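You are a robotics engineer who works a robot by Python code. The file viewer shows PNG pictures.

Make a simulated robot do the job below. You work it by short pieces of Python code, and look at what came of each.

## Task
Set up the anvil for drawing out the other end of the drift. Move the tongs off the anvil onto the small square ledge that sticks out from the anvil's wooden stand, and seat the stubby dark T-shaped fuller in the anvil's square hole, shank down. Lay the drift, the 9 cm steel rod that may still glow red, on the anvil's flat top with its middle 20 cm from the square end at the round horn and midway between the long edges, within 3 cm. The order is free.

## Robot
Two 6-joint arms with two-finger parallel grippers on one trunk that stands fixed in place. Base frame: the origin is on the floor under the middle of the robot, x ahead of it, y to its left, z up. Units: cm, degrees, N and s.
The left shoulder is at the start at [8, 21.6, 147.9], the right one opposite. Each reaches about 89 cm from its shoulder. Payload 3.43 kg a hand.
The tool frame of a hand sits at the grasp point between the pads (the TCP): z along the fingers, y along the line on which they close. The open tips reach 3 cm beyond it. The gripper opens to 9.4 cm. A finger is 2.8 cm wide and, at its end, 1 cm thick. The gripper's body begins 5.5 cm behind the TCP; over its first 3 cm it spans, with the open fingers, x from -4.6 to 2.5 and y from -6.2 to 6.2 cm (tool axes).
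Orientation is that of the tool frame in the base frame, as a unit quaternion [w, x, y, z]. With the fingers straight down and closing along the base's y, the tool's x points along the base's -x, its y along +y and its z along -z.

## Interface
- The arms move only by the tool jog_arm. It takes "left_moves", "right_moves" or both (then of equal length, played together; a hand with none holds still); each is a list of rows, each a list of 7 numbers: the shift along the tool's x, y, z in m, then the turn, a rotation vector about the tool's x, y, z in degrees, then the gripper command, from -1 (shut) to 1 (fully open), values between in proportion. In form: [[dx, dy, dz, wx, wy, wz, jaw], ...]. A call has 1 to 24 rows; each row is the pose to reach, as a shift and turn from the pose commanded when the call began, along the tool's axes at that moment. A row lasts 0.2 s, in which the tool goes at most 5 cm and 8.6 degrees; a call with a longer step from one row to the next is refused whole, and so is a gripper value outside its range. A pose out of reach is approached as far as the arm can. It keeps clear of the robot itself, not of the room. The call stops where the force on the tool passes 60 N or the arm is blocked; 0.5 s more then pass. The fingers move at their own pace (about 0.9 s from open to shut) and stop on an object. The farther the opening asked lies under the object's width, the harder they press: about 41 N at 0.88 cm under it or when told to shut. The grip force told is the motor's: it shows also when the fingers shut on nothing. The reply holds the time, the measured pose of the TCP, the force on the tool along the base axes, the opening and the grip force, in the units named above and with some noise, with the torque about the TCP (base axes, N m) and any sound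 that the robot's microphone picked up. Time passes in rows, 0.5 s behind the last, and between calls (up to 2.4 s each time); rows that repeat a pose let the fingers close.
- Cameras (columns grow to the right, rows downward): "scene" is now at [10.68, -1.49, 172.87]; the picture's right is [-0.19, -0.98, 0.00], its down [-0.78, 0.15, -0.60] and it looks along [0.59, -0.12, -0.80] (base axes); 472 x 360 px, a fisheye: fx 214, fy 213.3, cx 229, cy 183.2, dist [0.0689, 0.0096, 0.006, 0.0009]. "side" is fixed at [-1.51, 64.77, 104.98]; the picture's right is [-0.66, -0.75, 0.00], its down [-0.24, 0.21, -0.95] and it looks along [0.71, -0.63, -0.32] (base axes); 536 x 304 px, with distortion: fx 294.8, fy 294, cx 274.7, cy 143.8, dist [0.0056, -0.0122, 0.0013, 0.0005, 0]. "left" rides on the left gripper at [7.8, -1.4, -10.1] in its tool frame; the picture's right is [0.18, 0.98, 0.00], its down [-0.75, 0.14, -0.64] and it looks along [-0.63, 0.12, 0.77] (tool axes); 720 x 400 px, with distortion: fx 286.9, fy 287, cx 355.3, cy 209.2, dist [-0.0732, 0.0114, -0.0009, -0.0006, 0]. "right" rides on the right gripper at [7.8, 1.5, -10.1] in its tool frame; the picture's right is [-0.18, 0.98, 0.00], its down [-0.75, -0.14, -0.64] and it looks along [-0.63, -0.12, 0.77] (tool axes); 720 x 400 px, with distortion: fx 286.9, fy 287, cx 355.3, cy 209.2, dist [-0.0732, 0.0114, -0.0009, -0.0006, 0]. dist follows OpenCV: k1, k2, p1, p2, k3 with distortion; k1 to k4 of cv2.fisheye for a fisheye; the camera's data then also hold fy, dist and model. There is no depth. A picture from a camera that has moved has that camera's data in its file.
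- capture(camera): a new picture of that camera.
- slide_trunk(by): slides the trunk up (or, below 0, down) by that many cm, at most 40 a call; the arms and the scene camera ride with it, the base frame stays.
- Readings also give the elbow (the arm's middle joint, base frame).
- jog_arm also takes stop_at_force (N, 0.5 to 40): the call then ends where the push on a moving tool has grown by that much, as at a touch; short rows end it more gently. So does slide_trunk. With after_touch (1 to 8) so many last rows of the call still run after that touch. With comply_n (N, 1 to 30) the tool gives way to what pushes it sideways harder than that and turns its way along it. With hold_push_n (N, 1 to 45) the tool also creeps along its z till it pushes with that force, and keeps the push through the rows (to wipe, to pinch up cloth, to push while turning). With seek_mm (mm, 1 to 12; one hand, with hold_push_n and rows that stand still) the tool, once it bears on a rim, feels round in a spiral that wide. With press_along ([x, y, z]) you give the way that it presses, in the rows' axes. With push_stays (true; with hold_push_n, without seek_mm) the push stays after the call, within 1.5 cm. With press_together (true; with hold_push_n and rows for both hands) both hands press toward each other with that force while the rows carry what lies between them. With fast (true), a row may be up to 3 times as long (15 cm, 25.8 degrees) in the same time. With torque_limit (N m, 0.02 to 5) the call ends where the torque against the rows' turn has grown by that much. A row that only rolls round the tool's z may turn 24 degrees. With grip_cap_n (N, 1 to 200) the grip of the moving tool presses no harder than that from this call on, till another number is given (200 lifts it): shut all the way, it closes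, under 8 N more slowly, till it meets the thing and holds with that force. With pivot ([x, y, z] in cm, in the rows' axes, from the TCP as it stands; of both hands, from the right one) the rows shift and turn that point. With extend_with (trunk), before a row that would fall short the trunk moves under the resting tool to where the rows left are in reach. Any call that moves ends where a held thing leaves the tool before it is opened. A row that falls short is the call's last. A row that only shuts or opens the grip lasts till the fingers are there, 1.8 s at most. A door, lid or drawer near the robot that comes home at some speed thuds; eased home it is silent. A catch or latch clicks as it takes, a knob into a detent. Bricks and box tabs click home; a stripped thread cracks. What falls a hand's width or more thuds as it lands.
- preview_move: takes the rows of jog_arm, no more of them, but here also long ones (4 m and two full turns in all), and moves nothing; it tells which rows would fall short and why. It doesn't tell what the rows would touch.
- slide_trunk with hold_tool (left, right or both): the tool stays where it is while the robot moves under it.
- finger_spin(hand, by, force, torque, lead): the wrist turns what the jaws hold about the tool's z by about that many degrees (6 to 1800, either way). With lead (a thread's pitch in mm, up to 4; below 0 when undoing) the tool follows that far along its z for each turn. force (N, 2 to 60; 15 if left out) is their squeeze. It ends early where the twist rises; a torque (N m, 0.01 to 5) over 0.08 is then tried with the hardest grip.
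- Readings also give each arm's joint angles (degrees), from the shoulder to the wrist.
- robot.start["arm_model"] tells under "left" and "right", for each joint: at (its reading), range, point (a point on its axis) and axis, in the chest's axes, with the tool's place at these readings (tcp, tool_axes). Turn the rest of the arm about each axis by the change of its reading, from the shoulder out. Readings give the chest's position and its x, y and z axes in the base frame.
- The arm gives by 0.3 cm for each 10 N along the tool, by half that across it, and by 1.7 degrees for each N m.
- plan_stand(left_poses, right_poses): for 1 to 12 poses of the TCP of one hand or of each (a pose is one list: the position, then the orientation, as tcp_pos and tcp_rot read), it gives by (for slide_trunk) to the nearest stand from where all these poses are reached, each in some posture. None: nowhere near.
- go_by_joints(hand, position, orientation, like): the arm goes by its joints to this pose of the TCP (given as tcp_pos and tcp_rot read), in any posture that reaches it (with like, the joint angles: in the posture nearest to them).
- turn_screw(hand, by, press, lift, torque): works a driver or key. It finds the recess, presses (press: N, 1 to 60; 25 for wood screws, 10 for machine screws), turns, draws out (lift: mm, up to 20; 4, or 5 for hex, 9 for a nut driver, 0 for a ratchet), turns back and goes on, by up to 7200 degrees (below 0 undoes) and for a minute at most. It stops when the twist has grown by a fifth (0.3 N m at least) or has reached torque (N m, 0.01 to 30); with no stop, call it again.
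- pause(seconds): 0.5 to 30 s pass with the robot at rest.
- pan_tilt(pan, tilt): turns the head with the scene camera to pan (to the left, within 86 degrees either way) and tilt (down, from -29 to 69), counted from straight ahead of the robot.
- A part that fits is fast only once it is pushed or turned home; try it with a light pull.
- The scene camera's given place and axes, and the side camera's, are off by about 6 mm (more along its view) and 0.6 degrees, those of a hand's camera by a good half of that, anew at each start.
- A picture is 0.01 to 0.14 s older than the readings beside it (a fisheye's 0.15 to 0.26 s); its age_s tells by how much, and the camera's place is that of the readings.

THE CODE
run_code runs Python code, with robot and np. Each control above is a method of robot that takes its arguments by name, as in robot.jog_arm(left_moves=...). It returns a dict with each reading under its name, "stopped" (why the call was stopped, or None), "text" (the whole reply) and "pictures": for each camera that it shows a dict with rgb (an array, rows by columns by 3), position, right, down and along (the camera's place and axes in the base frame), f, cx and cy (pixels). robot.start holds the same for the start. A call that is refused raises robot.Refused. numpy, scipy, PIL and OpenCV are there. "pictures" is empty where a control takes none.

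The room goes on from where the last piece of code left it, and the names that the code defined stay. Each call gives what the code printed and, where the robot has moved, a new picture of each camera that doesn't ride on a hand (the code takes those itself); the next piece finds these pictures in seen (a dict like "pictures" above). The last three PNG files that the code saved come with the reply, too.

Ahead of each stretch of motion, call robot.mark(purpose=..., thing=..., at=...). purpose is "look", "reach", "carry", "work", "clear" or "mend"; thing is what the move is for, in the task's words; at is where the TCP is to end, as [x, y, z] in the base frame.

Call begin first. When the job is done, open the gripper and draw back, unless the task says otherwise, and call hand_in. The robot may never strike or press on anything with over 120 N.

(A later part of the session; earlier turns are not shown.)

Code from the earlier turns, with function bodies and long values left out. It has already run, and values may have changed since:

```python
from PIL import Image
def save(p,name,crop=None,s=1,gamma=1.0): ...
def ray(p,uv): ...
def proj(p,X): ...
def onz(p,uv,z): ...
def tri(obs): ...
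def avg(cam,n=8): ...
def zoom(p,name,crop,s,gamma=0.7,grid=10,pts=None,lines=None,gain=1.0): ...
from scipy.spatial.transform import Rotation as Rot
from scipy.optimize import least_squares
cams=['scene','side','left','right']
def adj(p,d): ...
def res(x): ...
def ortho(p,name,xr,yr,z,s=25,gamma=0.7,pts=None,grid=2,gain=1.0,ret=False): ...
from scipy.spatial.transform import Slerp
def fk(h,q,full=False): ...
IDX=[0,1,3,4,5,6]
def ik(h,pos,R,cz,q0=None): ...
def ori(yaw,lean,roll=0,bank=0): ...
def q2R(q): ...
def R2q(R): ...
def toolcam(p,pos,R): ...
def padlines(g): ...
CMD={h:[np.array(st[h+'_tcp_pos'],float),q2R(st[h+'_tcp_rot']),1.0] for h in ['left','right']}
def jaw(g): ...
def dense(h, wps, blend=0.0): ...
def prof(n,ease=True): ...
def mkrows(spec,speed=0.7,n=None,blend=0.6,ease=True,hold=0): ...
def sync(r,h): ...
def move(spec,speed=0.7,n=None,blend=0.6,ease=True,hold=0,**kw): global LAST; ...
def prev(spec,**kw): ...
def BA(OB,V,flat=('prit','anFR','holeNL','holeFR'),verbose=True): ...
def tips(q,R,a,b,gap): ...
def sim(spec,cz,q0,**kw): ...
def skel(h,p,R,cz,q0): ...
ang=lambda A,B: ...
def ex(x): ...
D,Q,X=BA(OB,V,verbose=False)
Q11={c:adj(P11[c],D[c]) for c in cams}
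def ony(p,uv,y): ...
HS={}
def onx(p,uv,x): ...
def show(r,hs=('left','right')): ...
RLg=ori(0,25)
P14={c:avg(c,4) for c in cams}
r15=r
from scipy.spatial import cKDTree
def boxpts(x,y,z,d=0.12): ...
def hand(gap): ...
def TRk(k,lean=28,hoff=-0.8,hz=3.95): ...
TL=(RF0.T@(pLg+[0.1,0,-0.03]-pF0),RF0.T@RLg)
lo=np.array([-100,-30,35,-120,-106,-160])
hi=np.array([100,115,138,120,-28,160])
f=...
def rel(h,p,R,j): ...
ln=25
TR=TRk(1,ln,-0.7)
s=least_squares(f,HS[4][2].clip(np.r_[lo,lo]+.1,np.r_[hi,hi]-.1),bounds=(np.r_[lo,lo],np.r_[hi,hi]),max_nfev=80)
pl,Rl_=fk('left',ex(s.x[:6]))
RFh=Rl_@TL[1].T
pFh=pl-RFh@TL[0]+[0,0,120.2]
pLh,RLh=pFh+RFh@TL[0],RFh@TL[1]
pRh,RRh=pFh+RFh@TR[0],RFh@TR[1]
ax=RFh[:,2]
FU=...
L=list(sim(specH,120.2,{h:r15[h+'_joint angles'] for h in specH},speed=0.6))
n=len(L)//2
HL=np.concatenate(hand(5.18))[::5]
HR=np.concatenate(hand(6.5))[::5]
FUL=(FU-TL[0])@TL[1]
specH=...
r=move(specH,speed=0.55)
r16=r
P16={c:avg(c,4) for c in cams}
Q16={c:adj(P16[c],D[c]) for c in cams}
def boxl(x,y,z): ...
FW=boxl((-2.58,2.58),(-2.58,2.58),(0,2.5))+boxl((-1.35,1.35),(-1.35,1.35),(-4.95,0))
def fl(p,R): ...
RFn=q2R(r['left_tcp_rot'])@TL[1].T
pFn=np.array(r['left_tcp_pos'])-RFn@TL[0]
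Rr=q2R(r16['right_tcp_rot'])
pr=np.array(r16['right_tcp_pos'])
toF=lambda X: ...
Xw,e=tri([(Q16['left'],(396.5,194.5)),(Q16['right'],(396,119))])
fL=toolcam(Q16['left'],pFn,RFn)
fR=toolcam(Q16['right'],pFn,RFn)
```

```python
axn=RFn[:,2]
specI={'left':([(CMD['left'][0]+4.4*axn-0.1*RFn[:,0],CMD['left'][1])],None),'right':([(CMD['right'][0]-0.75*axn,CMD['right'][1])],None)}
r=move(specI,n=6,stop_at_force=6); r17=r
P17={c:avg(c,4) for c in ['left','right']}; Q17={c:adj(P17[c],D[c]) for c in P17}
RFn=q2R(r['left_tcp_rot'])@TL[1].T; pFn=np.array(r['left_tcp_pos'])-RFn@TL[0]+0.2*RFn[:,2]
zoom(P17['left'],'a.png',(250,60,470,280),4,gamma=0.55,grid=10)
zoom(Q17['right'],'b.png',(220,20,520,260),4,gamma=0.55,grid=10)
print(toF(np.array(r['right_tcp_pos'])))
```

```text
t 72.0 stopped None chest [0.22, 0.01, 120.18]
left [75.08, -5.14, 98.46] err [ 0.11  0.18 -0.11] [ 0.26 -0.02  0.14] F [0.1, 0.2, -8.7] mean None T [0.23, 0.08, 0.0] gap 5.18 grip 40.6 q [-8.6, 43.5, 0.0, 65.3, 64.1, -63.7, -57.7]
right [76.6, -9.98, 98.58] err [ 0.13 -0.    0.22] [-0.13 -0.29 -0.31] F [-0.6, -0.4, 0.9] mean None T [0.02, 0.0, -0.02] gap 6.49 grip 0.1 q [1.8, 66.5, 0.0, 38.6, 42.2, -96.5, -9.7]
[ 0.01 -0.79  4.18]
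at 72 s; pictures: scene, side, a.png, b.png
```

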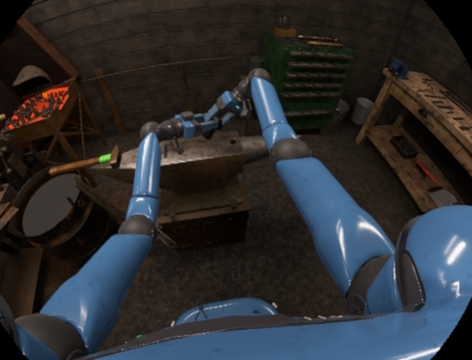

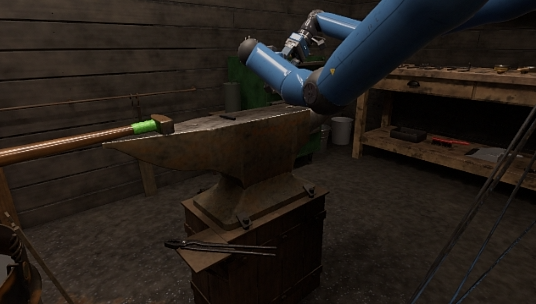

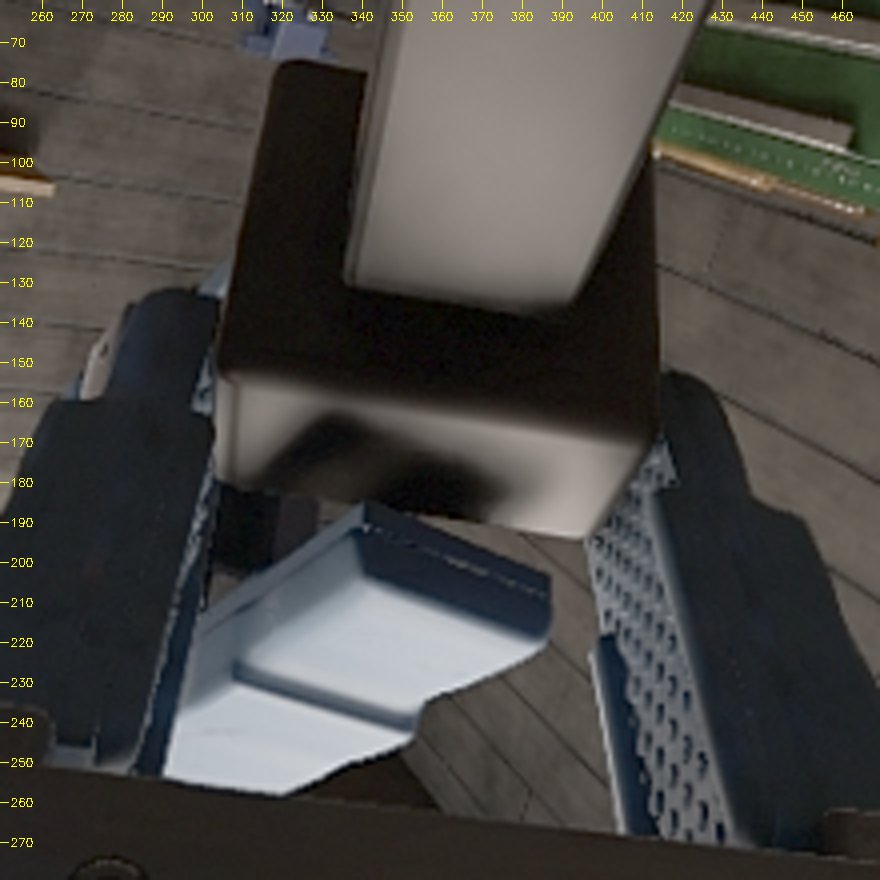

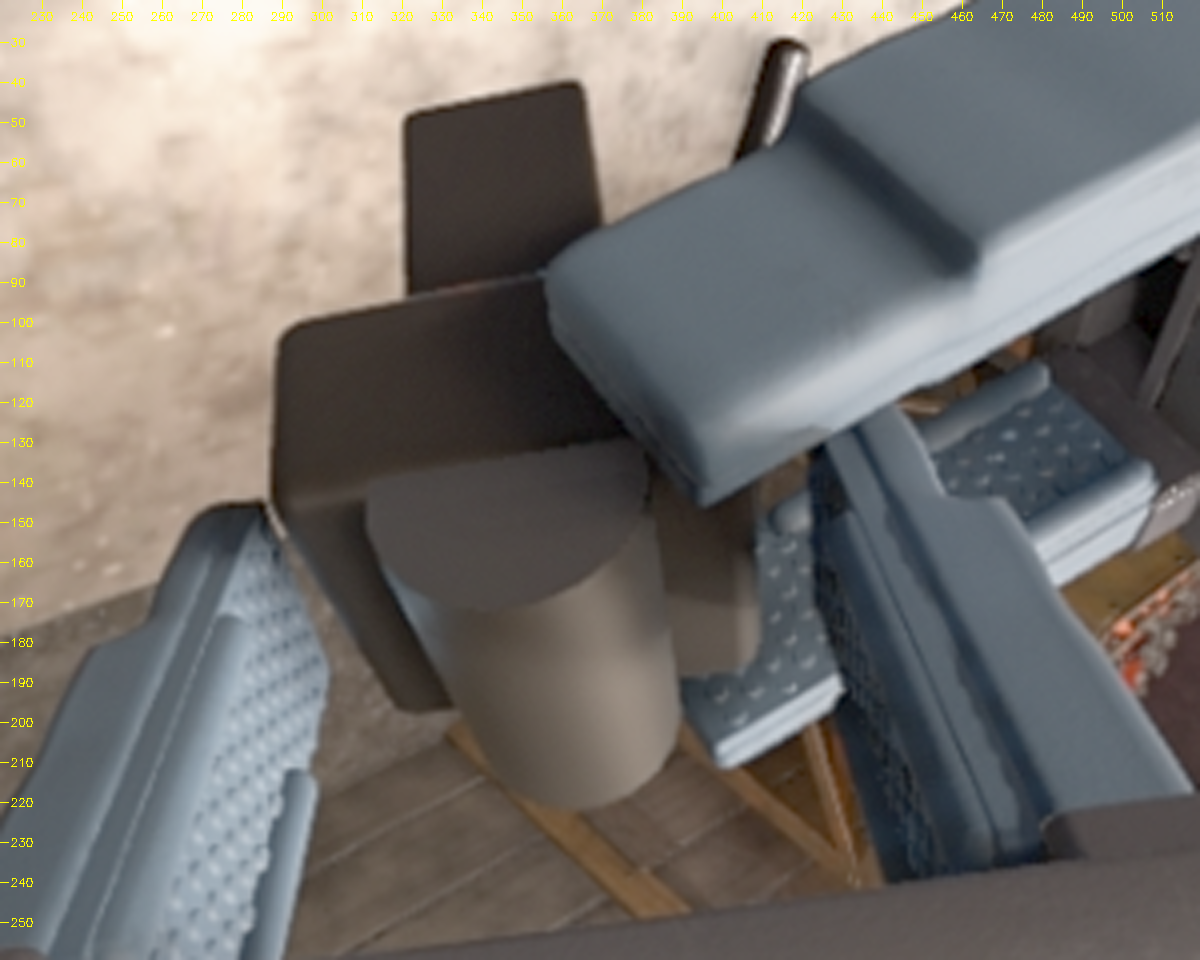

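```python
robot.mark(purpose='reach',thing='fuller',at=(CMD['right'][0]-0.15*axn).tolist())
r=move({'right':([(CMD['right'][0]-0.15*axn+0.05*RFn[:,1],CMD['right'][1])],-1.0)},n=1,hold=4); show(r,['left']); r18=r
P18={c:avg(c,4) for c in ['left','right']}; Q18={c:adj(P18[c],D[c]) for c in P18}
zoom(P18['left'],'a.png',(250,60,470,280),4,gamma=0.55,grid=10)
zoom(Q18['right'],'b.png',(220,20,520,260),4,gamma=0.55,grid=10)
```

```text
t 73.5 stopped None chest [0.22, 0.02, 120.18]
right [76.5, -9.93, 98.37] err [ 0.04 -0.05  0.13] [-0.22  0.04 -0.21] F [0.0, -0.5, 0.1] mean [0.11, -0.57, -0.2] T [-0.09, -0.05, 0.02] gap 5.2 grip 40.5 q [1.6, 66.5, 0.0, 38.2, 42.1, -96.4, -9.7]
t 73.5 stopped None chest [0.22, 0.02, 120.18]
left [75.09, -5.14, 98.48] err [ 0.12  0.18 -0.09] [ 0.15 -0.03  0.04] F [-0.6, 1.0, -8.3] mean [-0.31, 0.72, -9.05] T [0.24, 0.14, 0.01] gap 5.18 grip 41.1 q [-8.6, 43.5, 0.0, 65.3, 64.2, -63.7, -57.6]
at 74 s; pictures: scene, side, a.png, b.png
```

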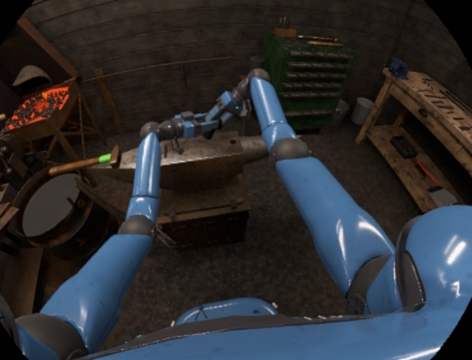

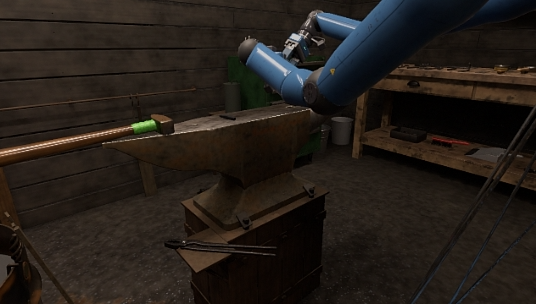

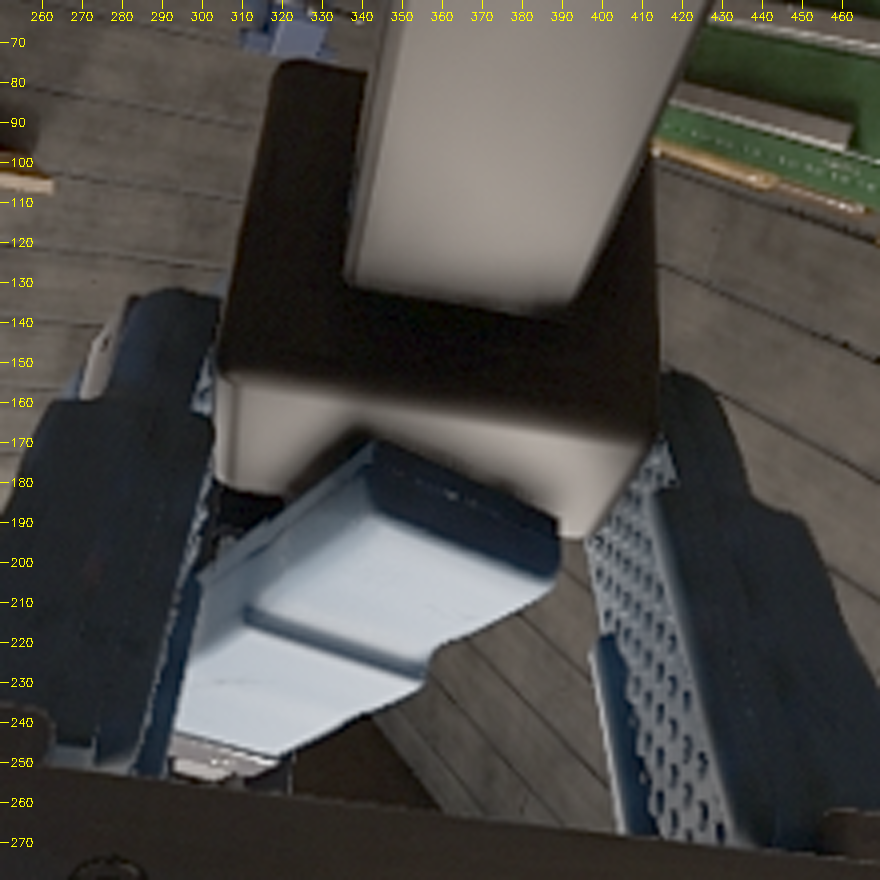

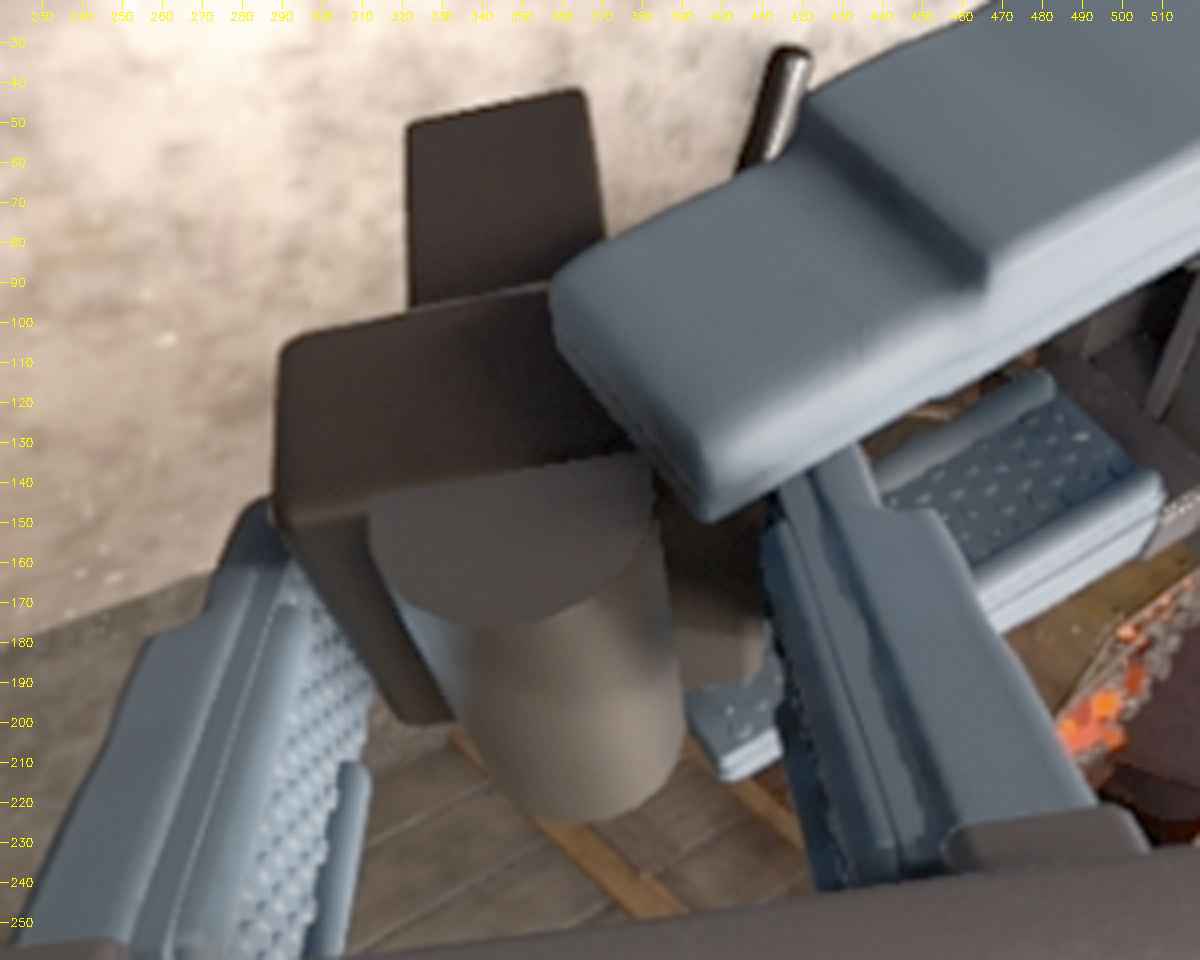

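```python
robot.mark(purpose='clear',thing='fuller',at=[74,7.5,93])
r=move({'left':([(CMD['left'][0],CMD['left'][1])],jaw(7.0))},n=1,hold=1); show(r,['right']); r19=r
P19={c:avg(c,4) for c in ['left','right']}
zoom(P19['left'],'a.png',(250,60,470,280),3,gamma=0.55,grid=10)
zoom(P19['right'],'b.png',(220,20,520,260),4,gamma=0.55,grid=10)
HOLE=np.array([80.18,-16.64,82.02]); Ri=ori(0,25)
pI=HOLE+[-0.75,0,4.0+5.0+1.5]
pb=CMD['left'][0]-5*CMD['left'][1][:,2]
specS={'left':([(pb,CMD['left'][1]),([74,7.5,93],ori(-28,38))],None),'right':([(CMD['right'][0]+1.2*axn,CMD['right'][1]),(pI+[0,0,2],Ri),(pI,Ri)],None)}
L=list(sim(specS,120.2,{h:r[h+'_joint angles'] for h in specS},speed=0.55)); n=len(L)//2
HL=np.concatenate(hand(7.0))[::3];HR=np.concatenate(hand(5.2))[::3];FUR=(FU-TR[0])@TR[1]
for i in range(n):
    _,p,R,q,e=L[i];_,p2,R2,q2,e2=L[n+i]
    A=HL@R.T+p;B=np.r_[HR,FUR]@R2.T+p2
    print(np.round(q[IDX]),round(e,1),np.round(q2[IDX]),round(e2,1),'minz',round(A[:,2].min(),1),round(B[:,2].min(),1),'hh',round(cKDTree(A).query(B)[0].min(),1))
```

```text
t 74.8 stopped None chest [0.23, 0.01, 120.18]
left [75.01, -5.33, 98.56] err [ 0.04 -0.01 -0.01] [0.13 0.07 0.16] F [-0.2, -1.3, -0.3] mean [-0.31, 0.55, -2.69] T [0.0, -0.02, -0.02] gap 6.96 grip 0.1 q [-8.6, 43.6, 0.0, 65.3, 64.1, -63.7, -57.4]
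t 74.8 stopped None chest [0.23, 0.01, 120.18]
right [76.5, -9.81, 98.07] err [ 0.04  0.07 -0.17] [-0.53 -0.31 -0.38] F [0.0, 0.6, -3.9] mean [0.51, -0.39, -2.31] T [-0.17, -0.02, 0.01] gap 5.2 grip 40.5 q [1.6, 66.0, 0.0, 38.9, 41.9, -96.4, -9.7]
[ -8.  43.  67.  64. -65. -57.] 0.0 [  2.  67.  37.  42. -96. -10.] 0.0 minz 90.0 90.4 hh 0.8
[ -6.  41.  71.  64. -67. -55.] 0.0 [  2.  67.  37.  40. -96. -10.] 0.0 minz 90.4 90.6 hh 2.0
[ -5.  40.  75.  62. -69. -52.] 0.0 [  2.  66.  41.  37. -96.  -8.] 0.0 minz 90.8 90.2 hh 4.0
[ -5.  39.  77.  58. -70. -48.] 0.0 [  1.  65.  44.  33. -96.  -7.] 0.0 minz 90.9 89.6 hh 5.0
[ -5.  38.  79.  53. -71. -44.] 0.0 [  1.  64.  47.  30. -95.  -5.] 0.0 minz 91.1 89.0 hh 5.7
[ -5.  38.  81.  48. -72. -40.] 0.0 [  0.  63.  49.  26. -95.  -4.] 0.0 minz 91.2 88.5 hh 6.6
[ -5.  38.  82.  43. -74. -36.] 0.0 [ -0.  62.  51.  22. -95.  -3.] 0.0 minz 91.4 88.0 hh 7.4
[ -5.  38.  83.  39. -75. -33.] 0.0 [ -1.  61.  53.  19. -94.  -2.] 0.0 minz 91.7 87.6 hh 8.3
[ -6.  38.  83.  34. -77. -30.] 0.0 [ -2.  60.  54.  15. -93.  -1.] 0.0 minz 91.9 87.1 hh 9.3
[ -6.  39.  84.  29. -79. -27.] 0.0 [ -2.  59.  55.  11. -92.   0.] 0.0 minz 92.2 86.7 hh 10.3
[ -7.  39.  84.  25. -80. -24.] 0.0 [ -3.  58.  56.   7. -91.   1.] 0.0 minz 91.7 86.4 hh 11.5
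[ -7.  40.  83.  21. -82. -21.] 0.0 [ -4.  58.  57.   3. -90.   3.] 0.0 minz 91.1 86.0 hh 12.1
[ -8.  40.  82.  17. -84. -19.] 0.0 [ -4.  57.  56.   0. -89.   3.] 0.0 minz 90.5 85.3 hh 12.7
[ -8.  41.  82.  14. -85. -17.] 0.0 [ -4.  56.  56.  -1. -87.   4.] 0.0 minz 90.1 84.2 hh 12.8
[ -8.  41.  81.  12. -86. -17.] 0.0 [ -4.  56.  56.  -2. -86.   4.] 0.0 minz 89.8 83.6 hh 12.8
at 75 s; pictures: scene, side, a.png, b.png
```

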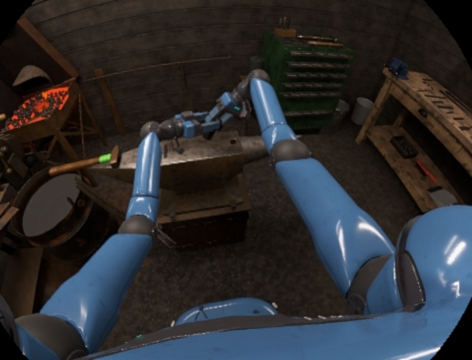

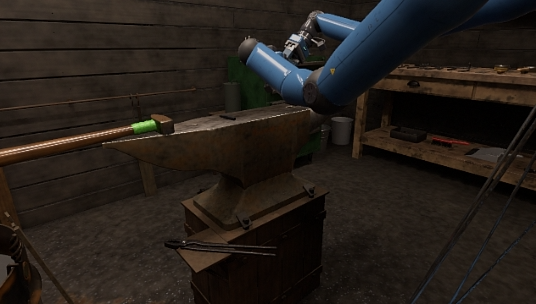

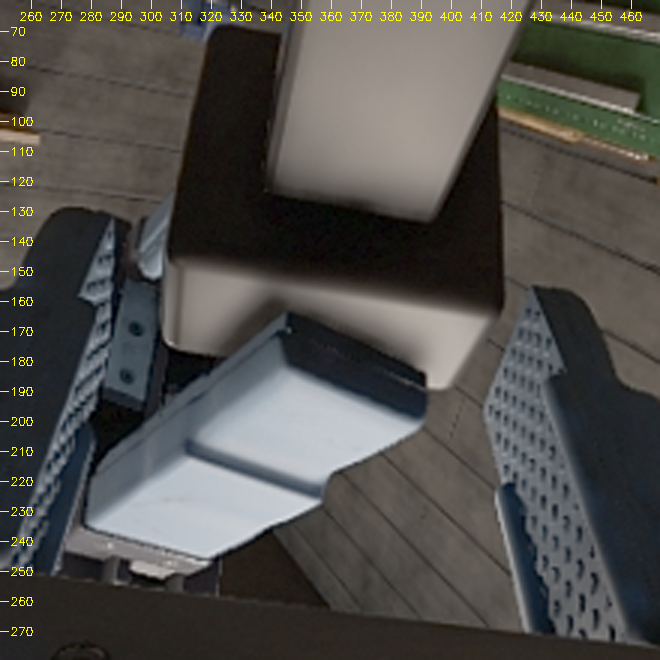

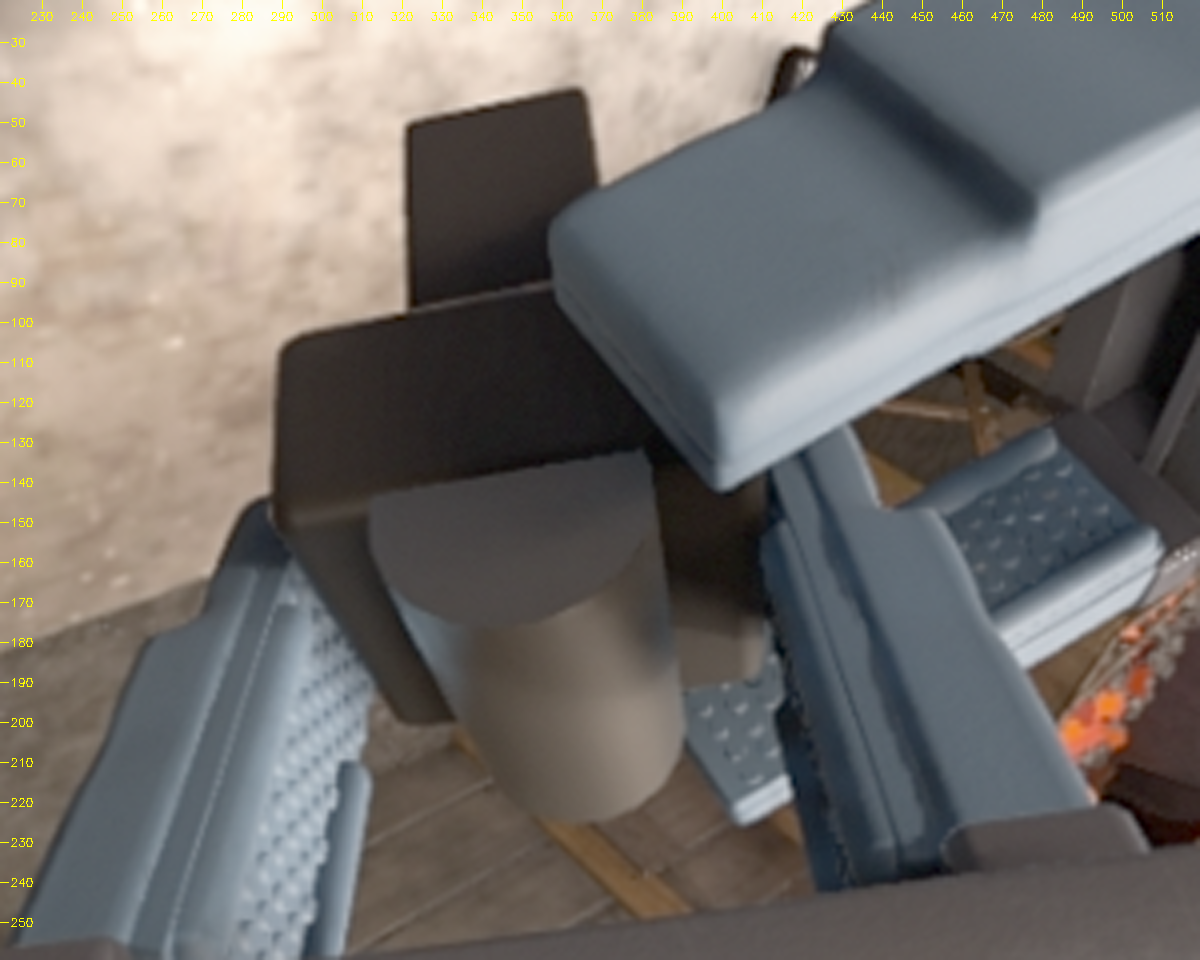

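```python
specS={'left':([(pb,CMD['left'][1]),([74,7.5,93],ori(-28,38))],jaw(4.0)),'right':([(CMD['right'][0]+0.6*axn,CMD['right'][1]),(pI+[0,0,2],Ri),(pI,Ri)],None)}
robot.mark(purpose='carry',thing='fuller',at=(HOLE+[-0.75,0,4.0]).tolist())
rows=mkrows(specS,speed=0.55)
for i in range(5): rows['left_moves'][i][6]=jaw(7.0)
r=robot.jog_arm(**rows)
CMD['left']=[np.array([74,7.5,93.]),ori(-28,38),jaw(4.0)];CMD['right']=[pI.copy(),Ri,-1.0]; show(r); r20=r
P20={c:avg(c,6) for c in cams}; Q20={c:adj(P20[c],D[c]) for c in P20}
HW=boxl((78.75,81.61),(-18.07,-15.21),(82.02,82.021))
zoom(Q20['right'],'a.png',(270,0,430,130),8,gamma=0.55,grid=10)
zoom(Q20['left'],'b.png',(60,40,260,240),5.5,gamma=0.55,grid=10)
zoom(Q20['side'],'c.png',(255,50,335,120),12,gamma=0.55,grid=5)
```

```text
t 78.2 stopped None chest [0.23, 0.01, 120.18]
left [73.98, 7.66, 93.22] err [-0.02  0.16  0.22] [ 0.08 -0.05 -0.01] F [0.1, -0.6, -0.4] mean None T [0.01, 0.0, -0.01] gap 3.96 grip 0.1 q [-8.5, 40.9, 0.0, 81.8, 11.7, -86.3, -16.3]
right [79.5, -16.71, 92.28] err [ 0.07 -0.07 -0.24] [-0.04 -0.18 -0.36] F [-0.1, -0.8, -2.5] mean None T [0.02, 0.08, 0.0] gap 5.2 grip 41.1 q [-4.5, 55.3, 0.0, 56.6, -2.1, -86.8, 4.6]
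at 78 s; pictures: scene, side, a.png, b.png, c.png
```

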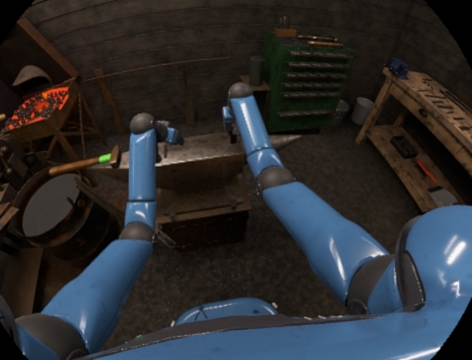

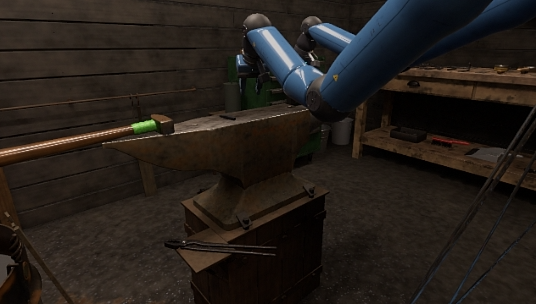

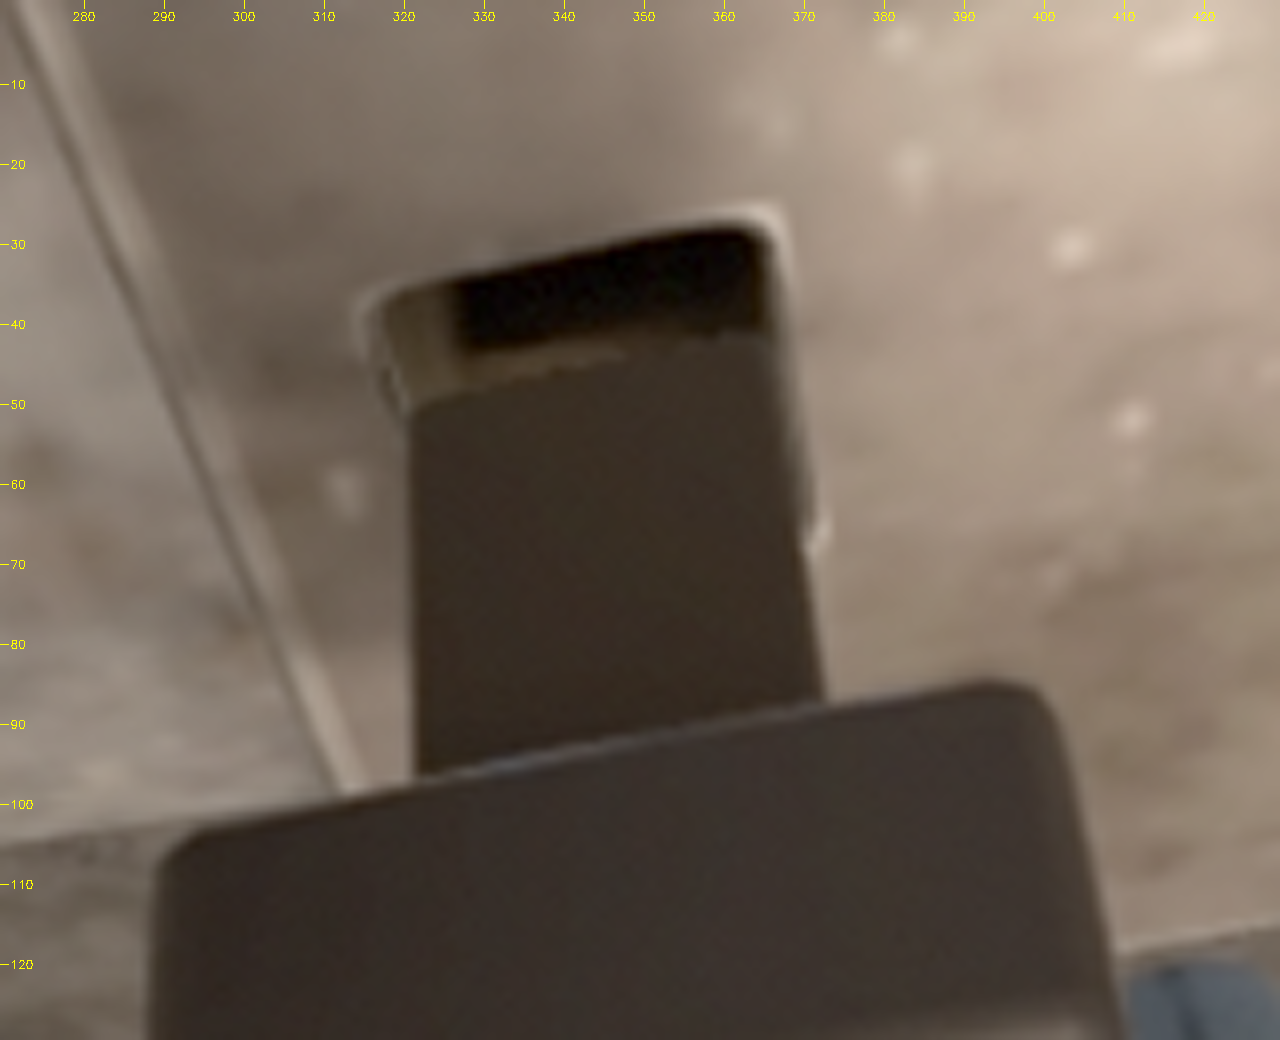

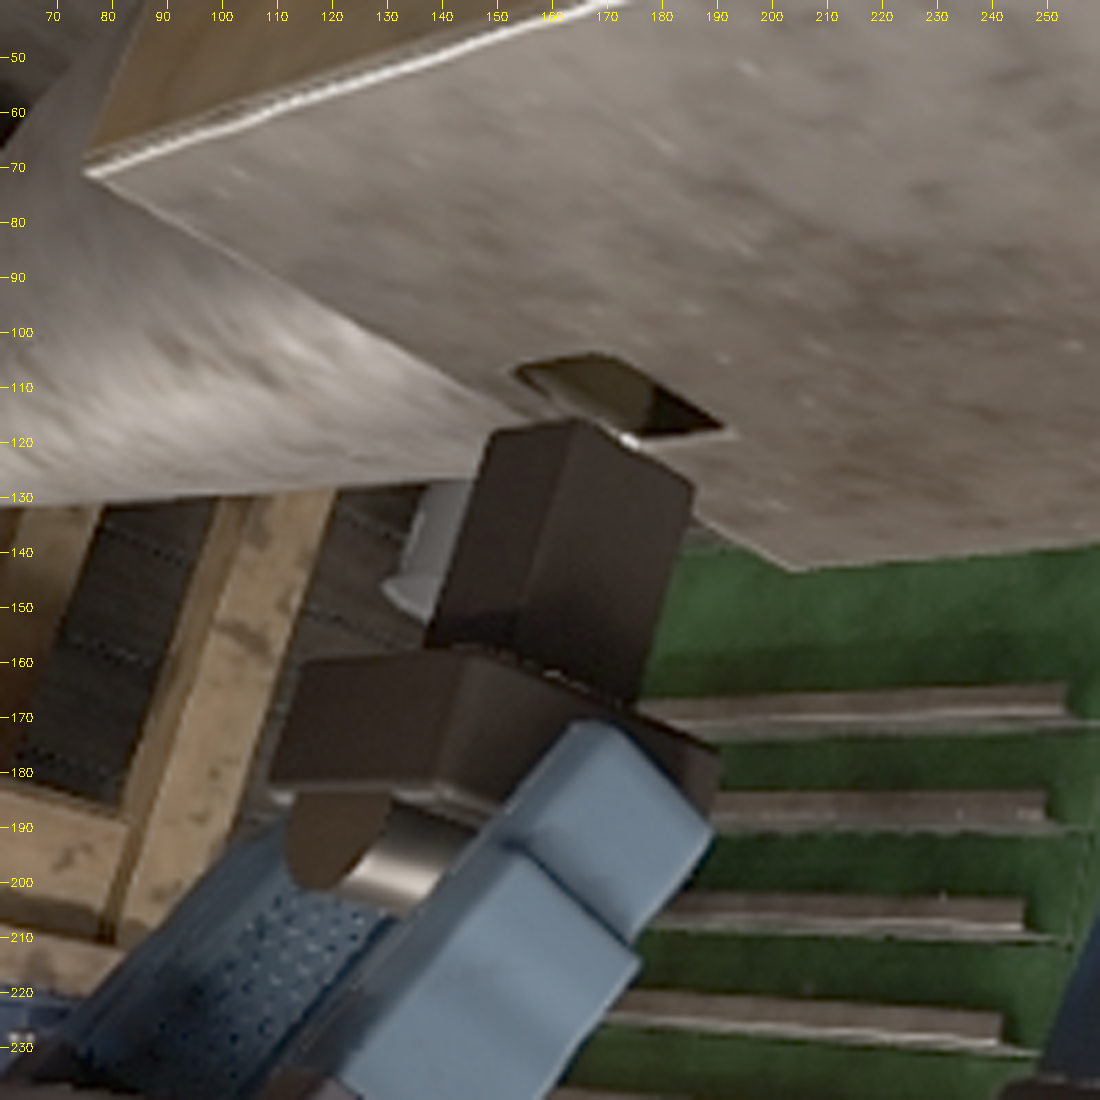

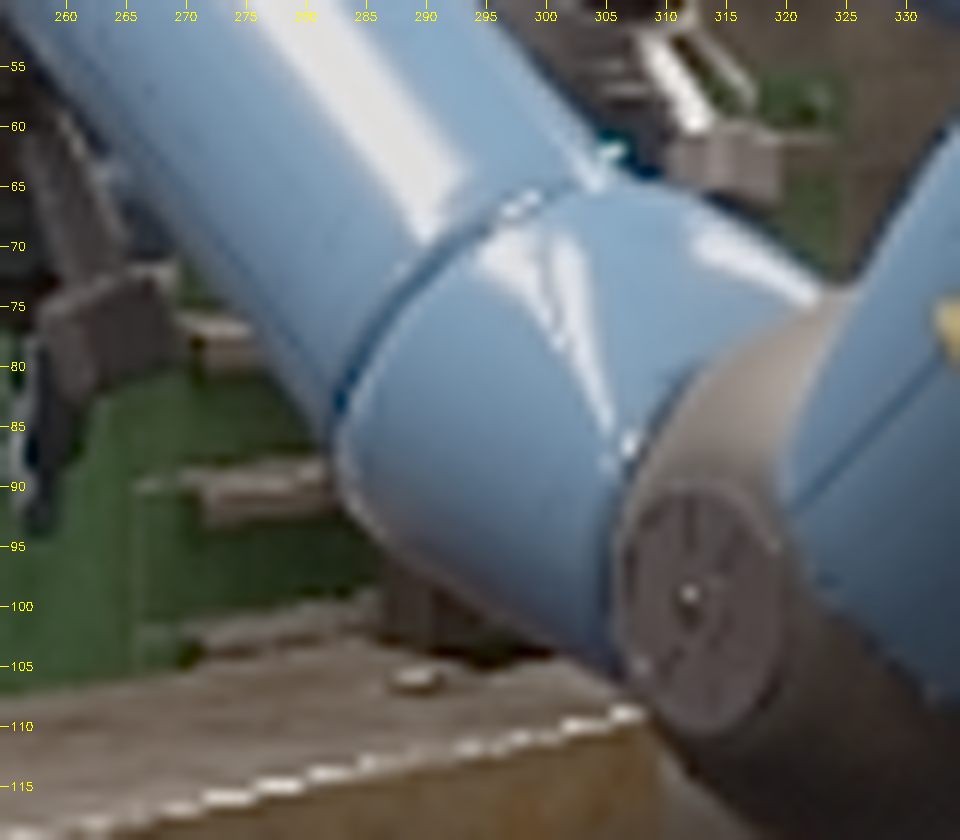

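```python
M={}
for nm,a,b in [('holeNR',(152.2,106.6),(316,36.5)),('holeNL',(169.2,103),(365,26.5)),('holeFL',(192.3,117.7),(370.5,66)),('shNR',(148.8,118.3),(320.7,50.3)),('shNL',(165,115.2),(365.2,41)),('colNR',(114.3,160.3),(289.3,104.5)),('colNL',(145.5,156.2),(400,83))]:
    M[nm],e=tri([(Q20['left'],a),(Q20['right'],b)]); print(nm,M[nm],e)
qL,qR=Q20['left'],Q20['right']
print('hole from left',onz(qL,[(152.2,106.6),(169.2,103),(192.3,117.7),(174,119.6)],82.0))
print('hole from right',onz(qR,[(316,36.5),(365,26.5),(370.5,66)],82.0))
zs=(M['shNR'][2]+M['shNL'][2])/2
print('shank from left',onz(qL,[(148.8,118.3),(165,115.2),(186.3,128)],zs))
print('edges left', ony(qL,(148.3,120),-17.95),ony(qL,(137,156),-17.95),ony(qL,(185.7,130),-15.3),ony(qL,(175.7,166),-15.3))
print('edges right',onx(qR,(320.7,54),78.9),onx(qR,(321.3,95),78.9),onx(qR,(369.8,70),78.9),onx(qR,(372.6,86),78.9))
print('anvil edge',onz(qR,[(272,5),(311,97)],81.9), onz(qL,[(75,71),(203.5,143.5)],82))
zoom(Q20['left'],'b.png',(125,92,205,172),13,gamma=0.5,grid=5)
```

```text
holeNR [ 78.9  -18.09  81.85] [[0.1, 0.0], [0.0, -0.0]]
holeNL [ 78.8  -15.17  81.97] [[0.5, 0.6], [-0.4, -1.2]]
holeFL [ 81.62 -15.2   81.94] [[0.1, 0.1], [-0.0, -0.2]]
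shNR [ 78.79 -17.81  83.33] [[0.2, 0.2], [-0.2, -0.5]]
shNL [ 78.8  -15.28  83.31] [[0.4, 0.4], [-0.3, -0.9]]
colNR [ 77.51 -19.01  88.45] [[0.3, 0.3], [-0.3, -0.7]]
colNL [ 77.49 -14.1   88.38] [[0.8, 1.1], [-0.8, -2.6]]
hole from left [[ 78.71 -17.76  82.  ]
 [ 78.67 -15.06  82.  ]
 [ 81.52 -15.08  82.  ]
 [ 81.37 -17.81  82.  ]]
hole from right [[ 78.81 -18.06  82.  ]
 [ 78.86 -15.16  82.  ]
 [ 81.59 -15.2   82.  ]]
shank from left [[ 78.77 -17.82  83.32]
 [ 78.71 -15.21  83.32]
 [ 81.32 -15.3   83.32]]
edges left [ 78.84 -17.95  83.46] [ 78.81 -17.95  87.47] [ 81.32 -15.3   83.56] [ 81.28 -15.3   87.67]
edges right [ 78.9  -17.84  83.55] [ 78.9  -17.88  86.77] [ 78.9  -15.26  85.66] [ 78.9  -15.25  86.85]
anvil edge [[ 76.58 -19.82  81.9 ]
 [ 83.24 -19.78  81.9 ]] [[ 72.47 -19.49  82.  ]
 [ 87.2  -19.57  82.  ]]
at 78 s; pictures: b.png
```

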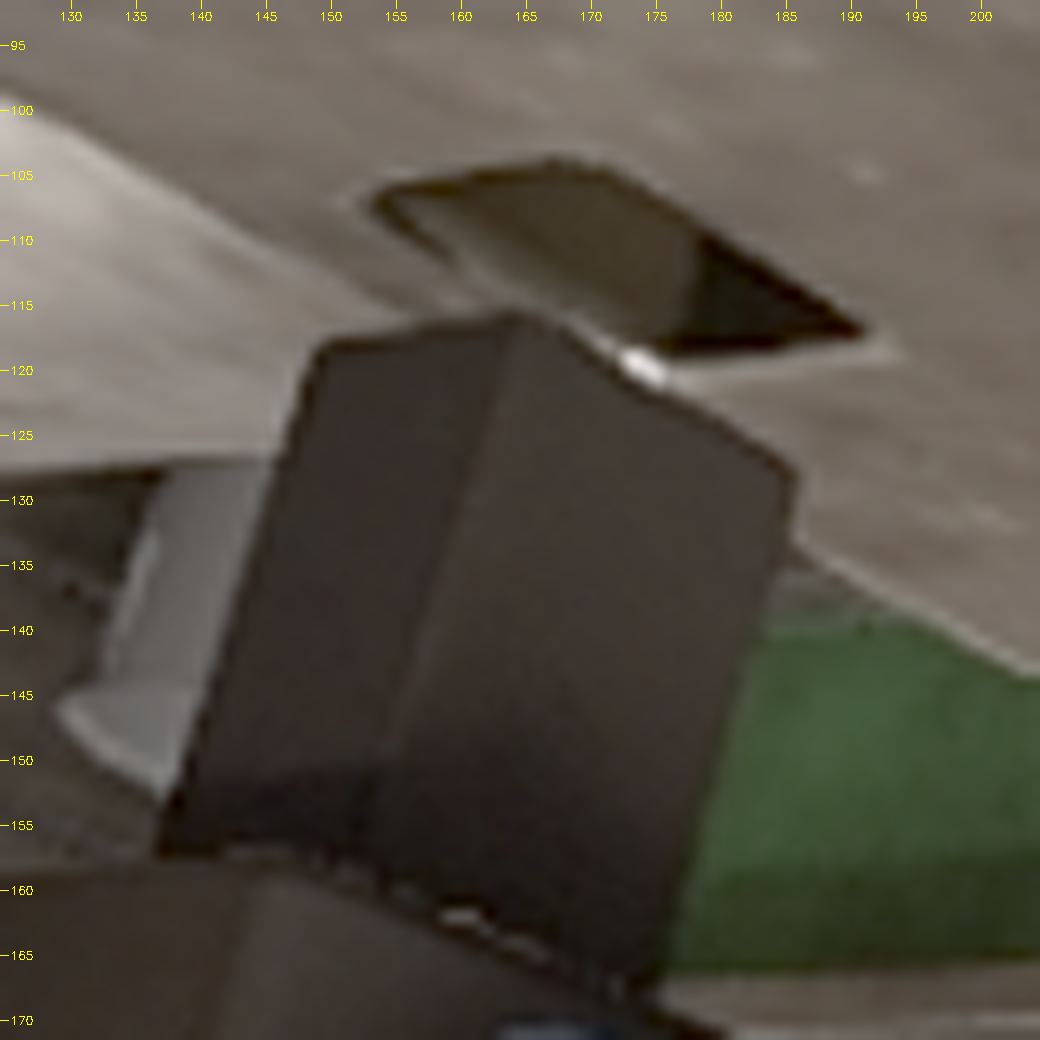

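```python
Ri2=Rot.from_rotvec(np.radians([0,0.4,0.25])).as_matrix()@Ri
pa=CMD['right'][0]+[0.18,-0.08,-0.6]
robot.mark(purpose='carry',thing='fuller',at=(pa-[0,0,5.75]).tolist())
r=move({'right':([(pa,Ri2),(pa-[0,0,6.3],Ri2)],None)},n=18,ease=False,blend=0,stop_at_force=12); r21=r
P21={c:avg(c,4) for c in ['left','right']}
zoom(P21['right'],'a.png',(250,0,450,230),4,gamma=0.55,grid=10)
zoom(P21['left'],'b.png',(60,40,260,240),5.5,gamma=0.55,grid=10)
```

```text
t 82.0 stopped None chest [0.07, -0.07, 120.24]
right [79.61, -16.74, 86.03] err [-0.   -0.02  0.41] [-0.31 -0.22 -0.44] F [3.0, -0.2, -0.4] mean None T [-0.23, 0.16, 0.02] gap 5.2 grip 40.5 q [-4.5, 53.5, 0.0, 48.5, -2.2, -77.2, 4.5]
at 82 s; pictures: scene, side, a.png, b.png
```

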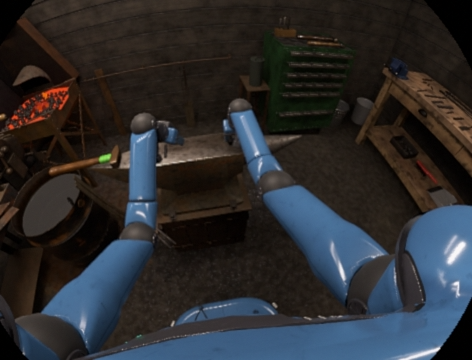

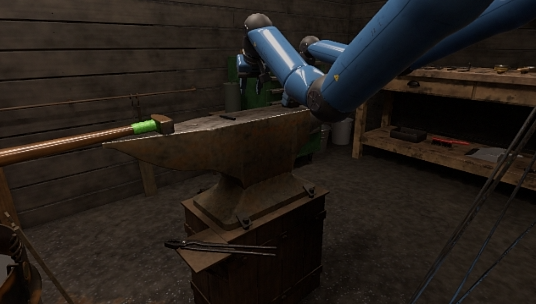

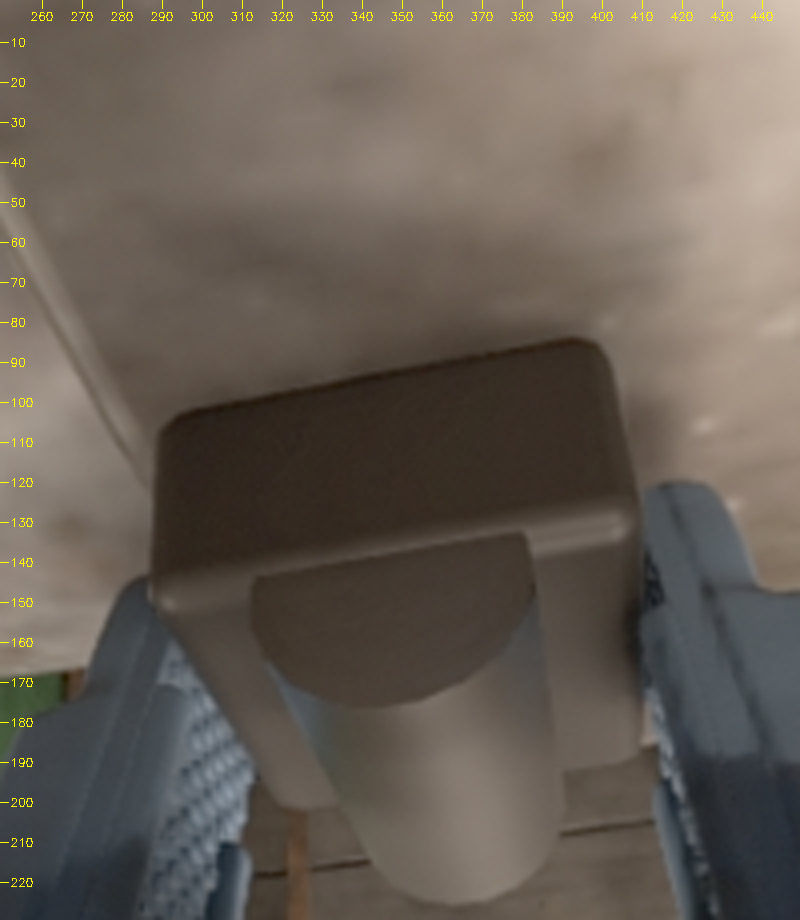

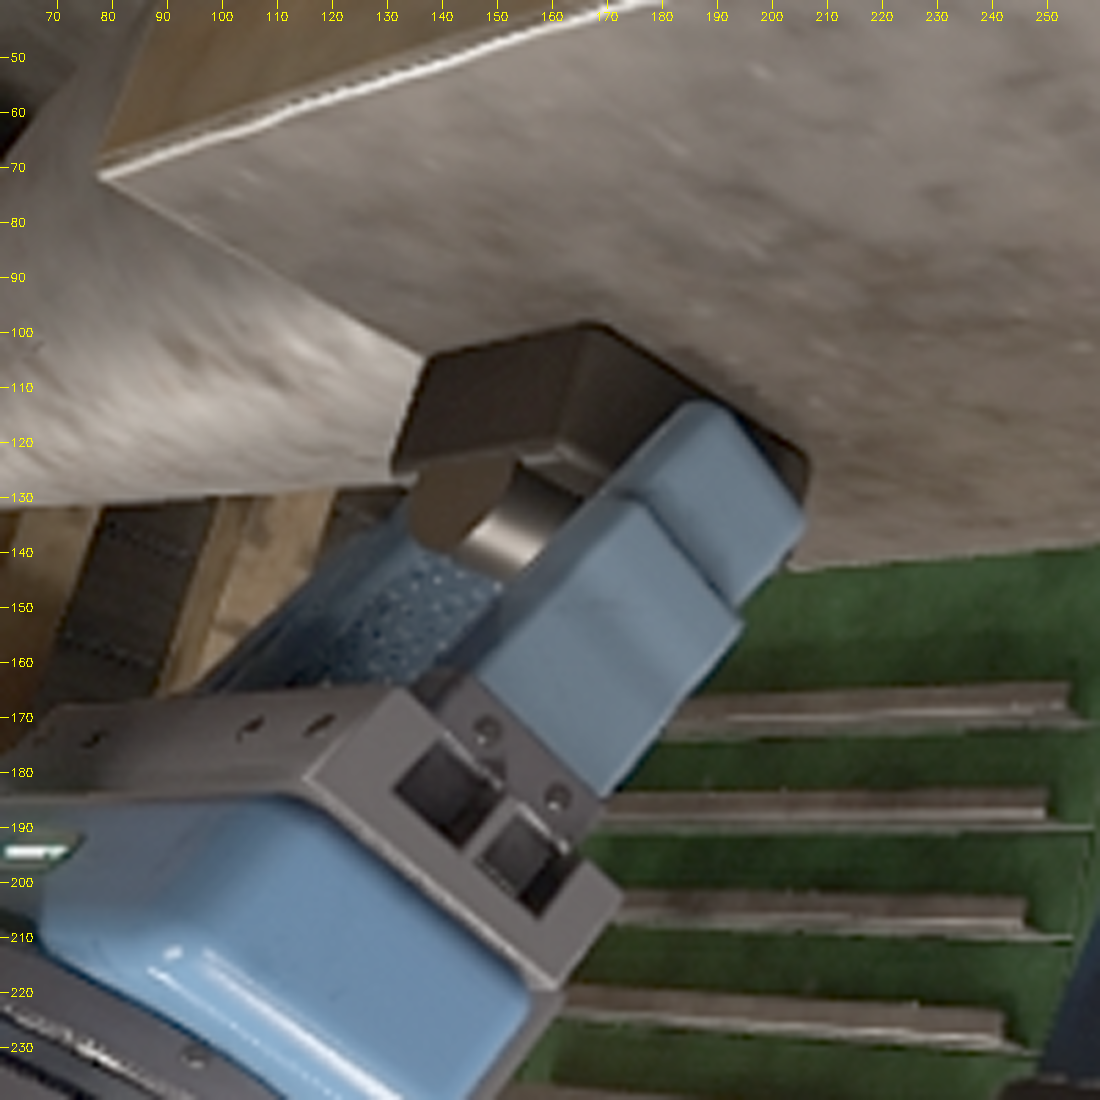

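```python
q=adj(P21['left'],D['left'])
ims=[ortho(qq,None,(73,88),(8,18),82.7,s=45,grid=1,ret=True) for qq in [q,Q['left1'],Q['right0'],adj(P14['left'],D['left'])]]
Image.fromarray(np.concatenate(ims,1)).save('a.png')
zoom(P21['left'],'b.png',(0,0,720,400),2,grid=20)
print(onx(Q11['left'],[483,152.5],76.3),onx(Q11['left'],[483,176],76.3),onx(Q11['left'],[494.5,163],76.3),onx(Q11['left'],[486,163],75.85))
print(onz(q,[(167.5,97.5),(137,104.7),(207.3,123)],82.1))
```

```text
[76.3  13.09 81.96] [76.3  13.19 83.22] [76.3  13.8  82.41] [75.85 13.03 82.66]
[[ 77.92 -14.41  82.1 ]
 [ 78.05 -19.38  82.1 ]
 [ 82.89 -14.4   82.1 ]]
at 82 s; pictures: a.png, b.png
```

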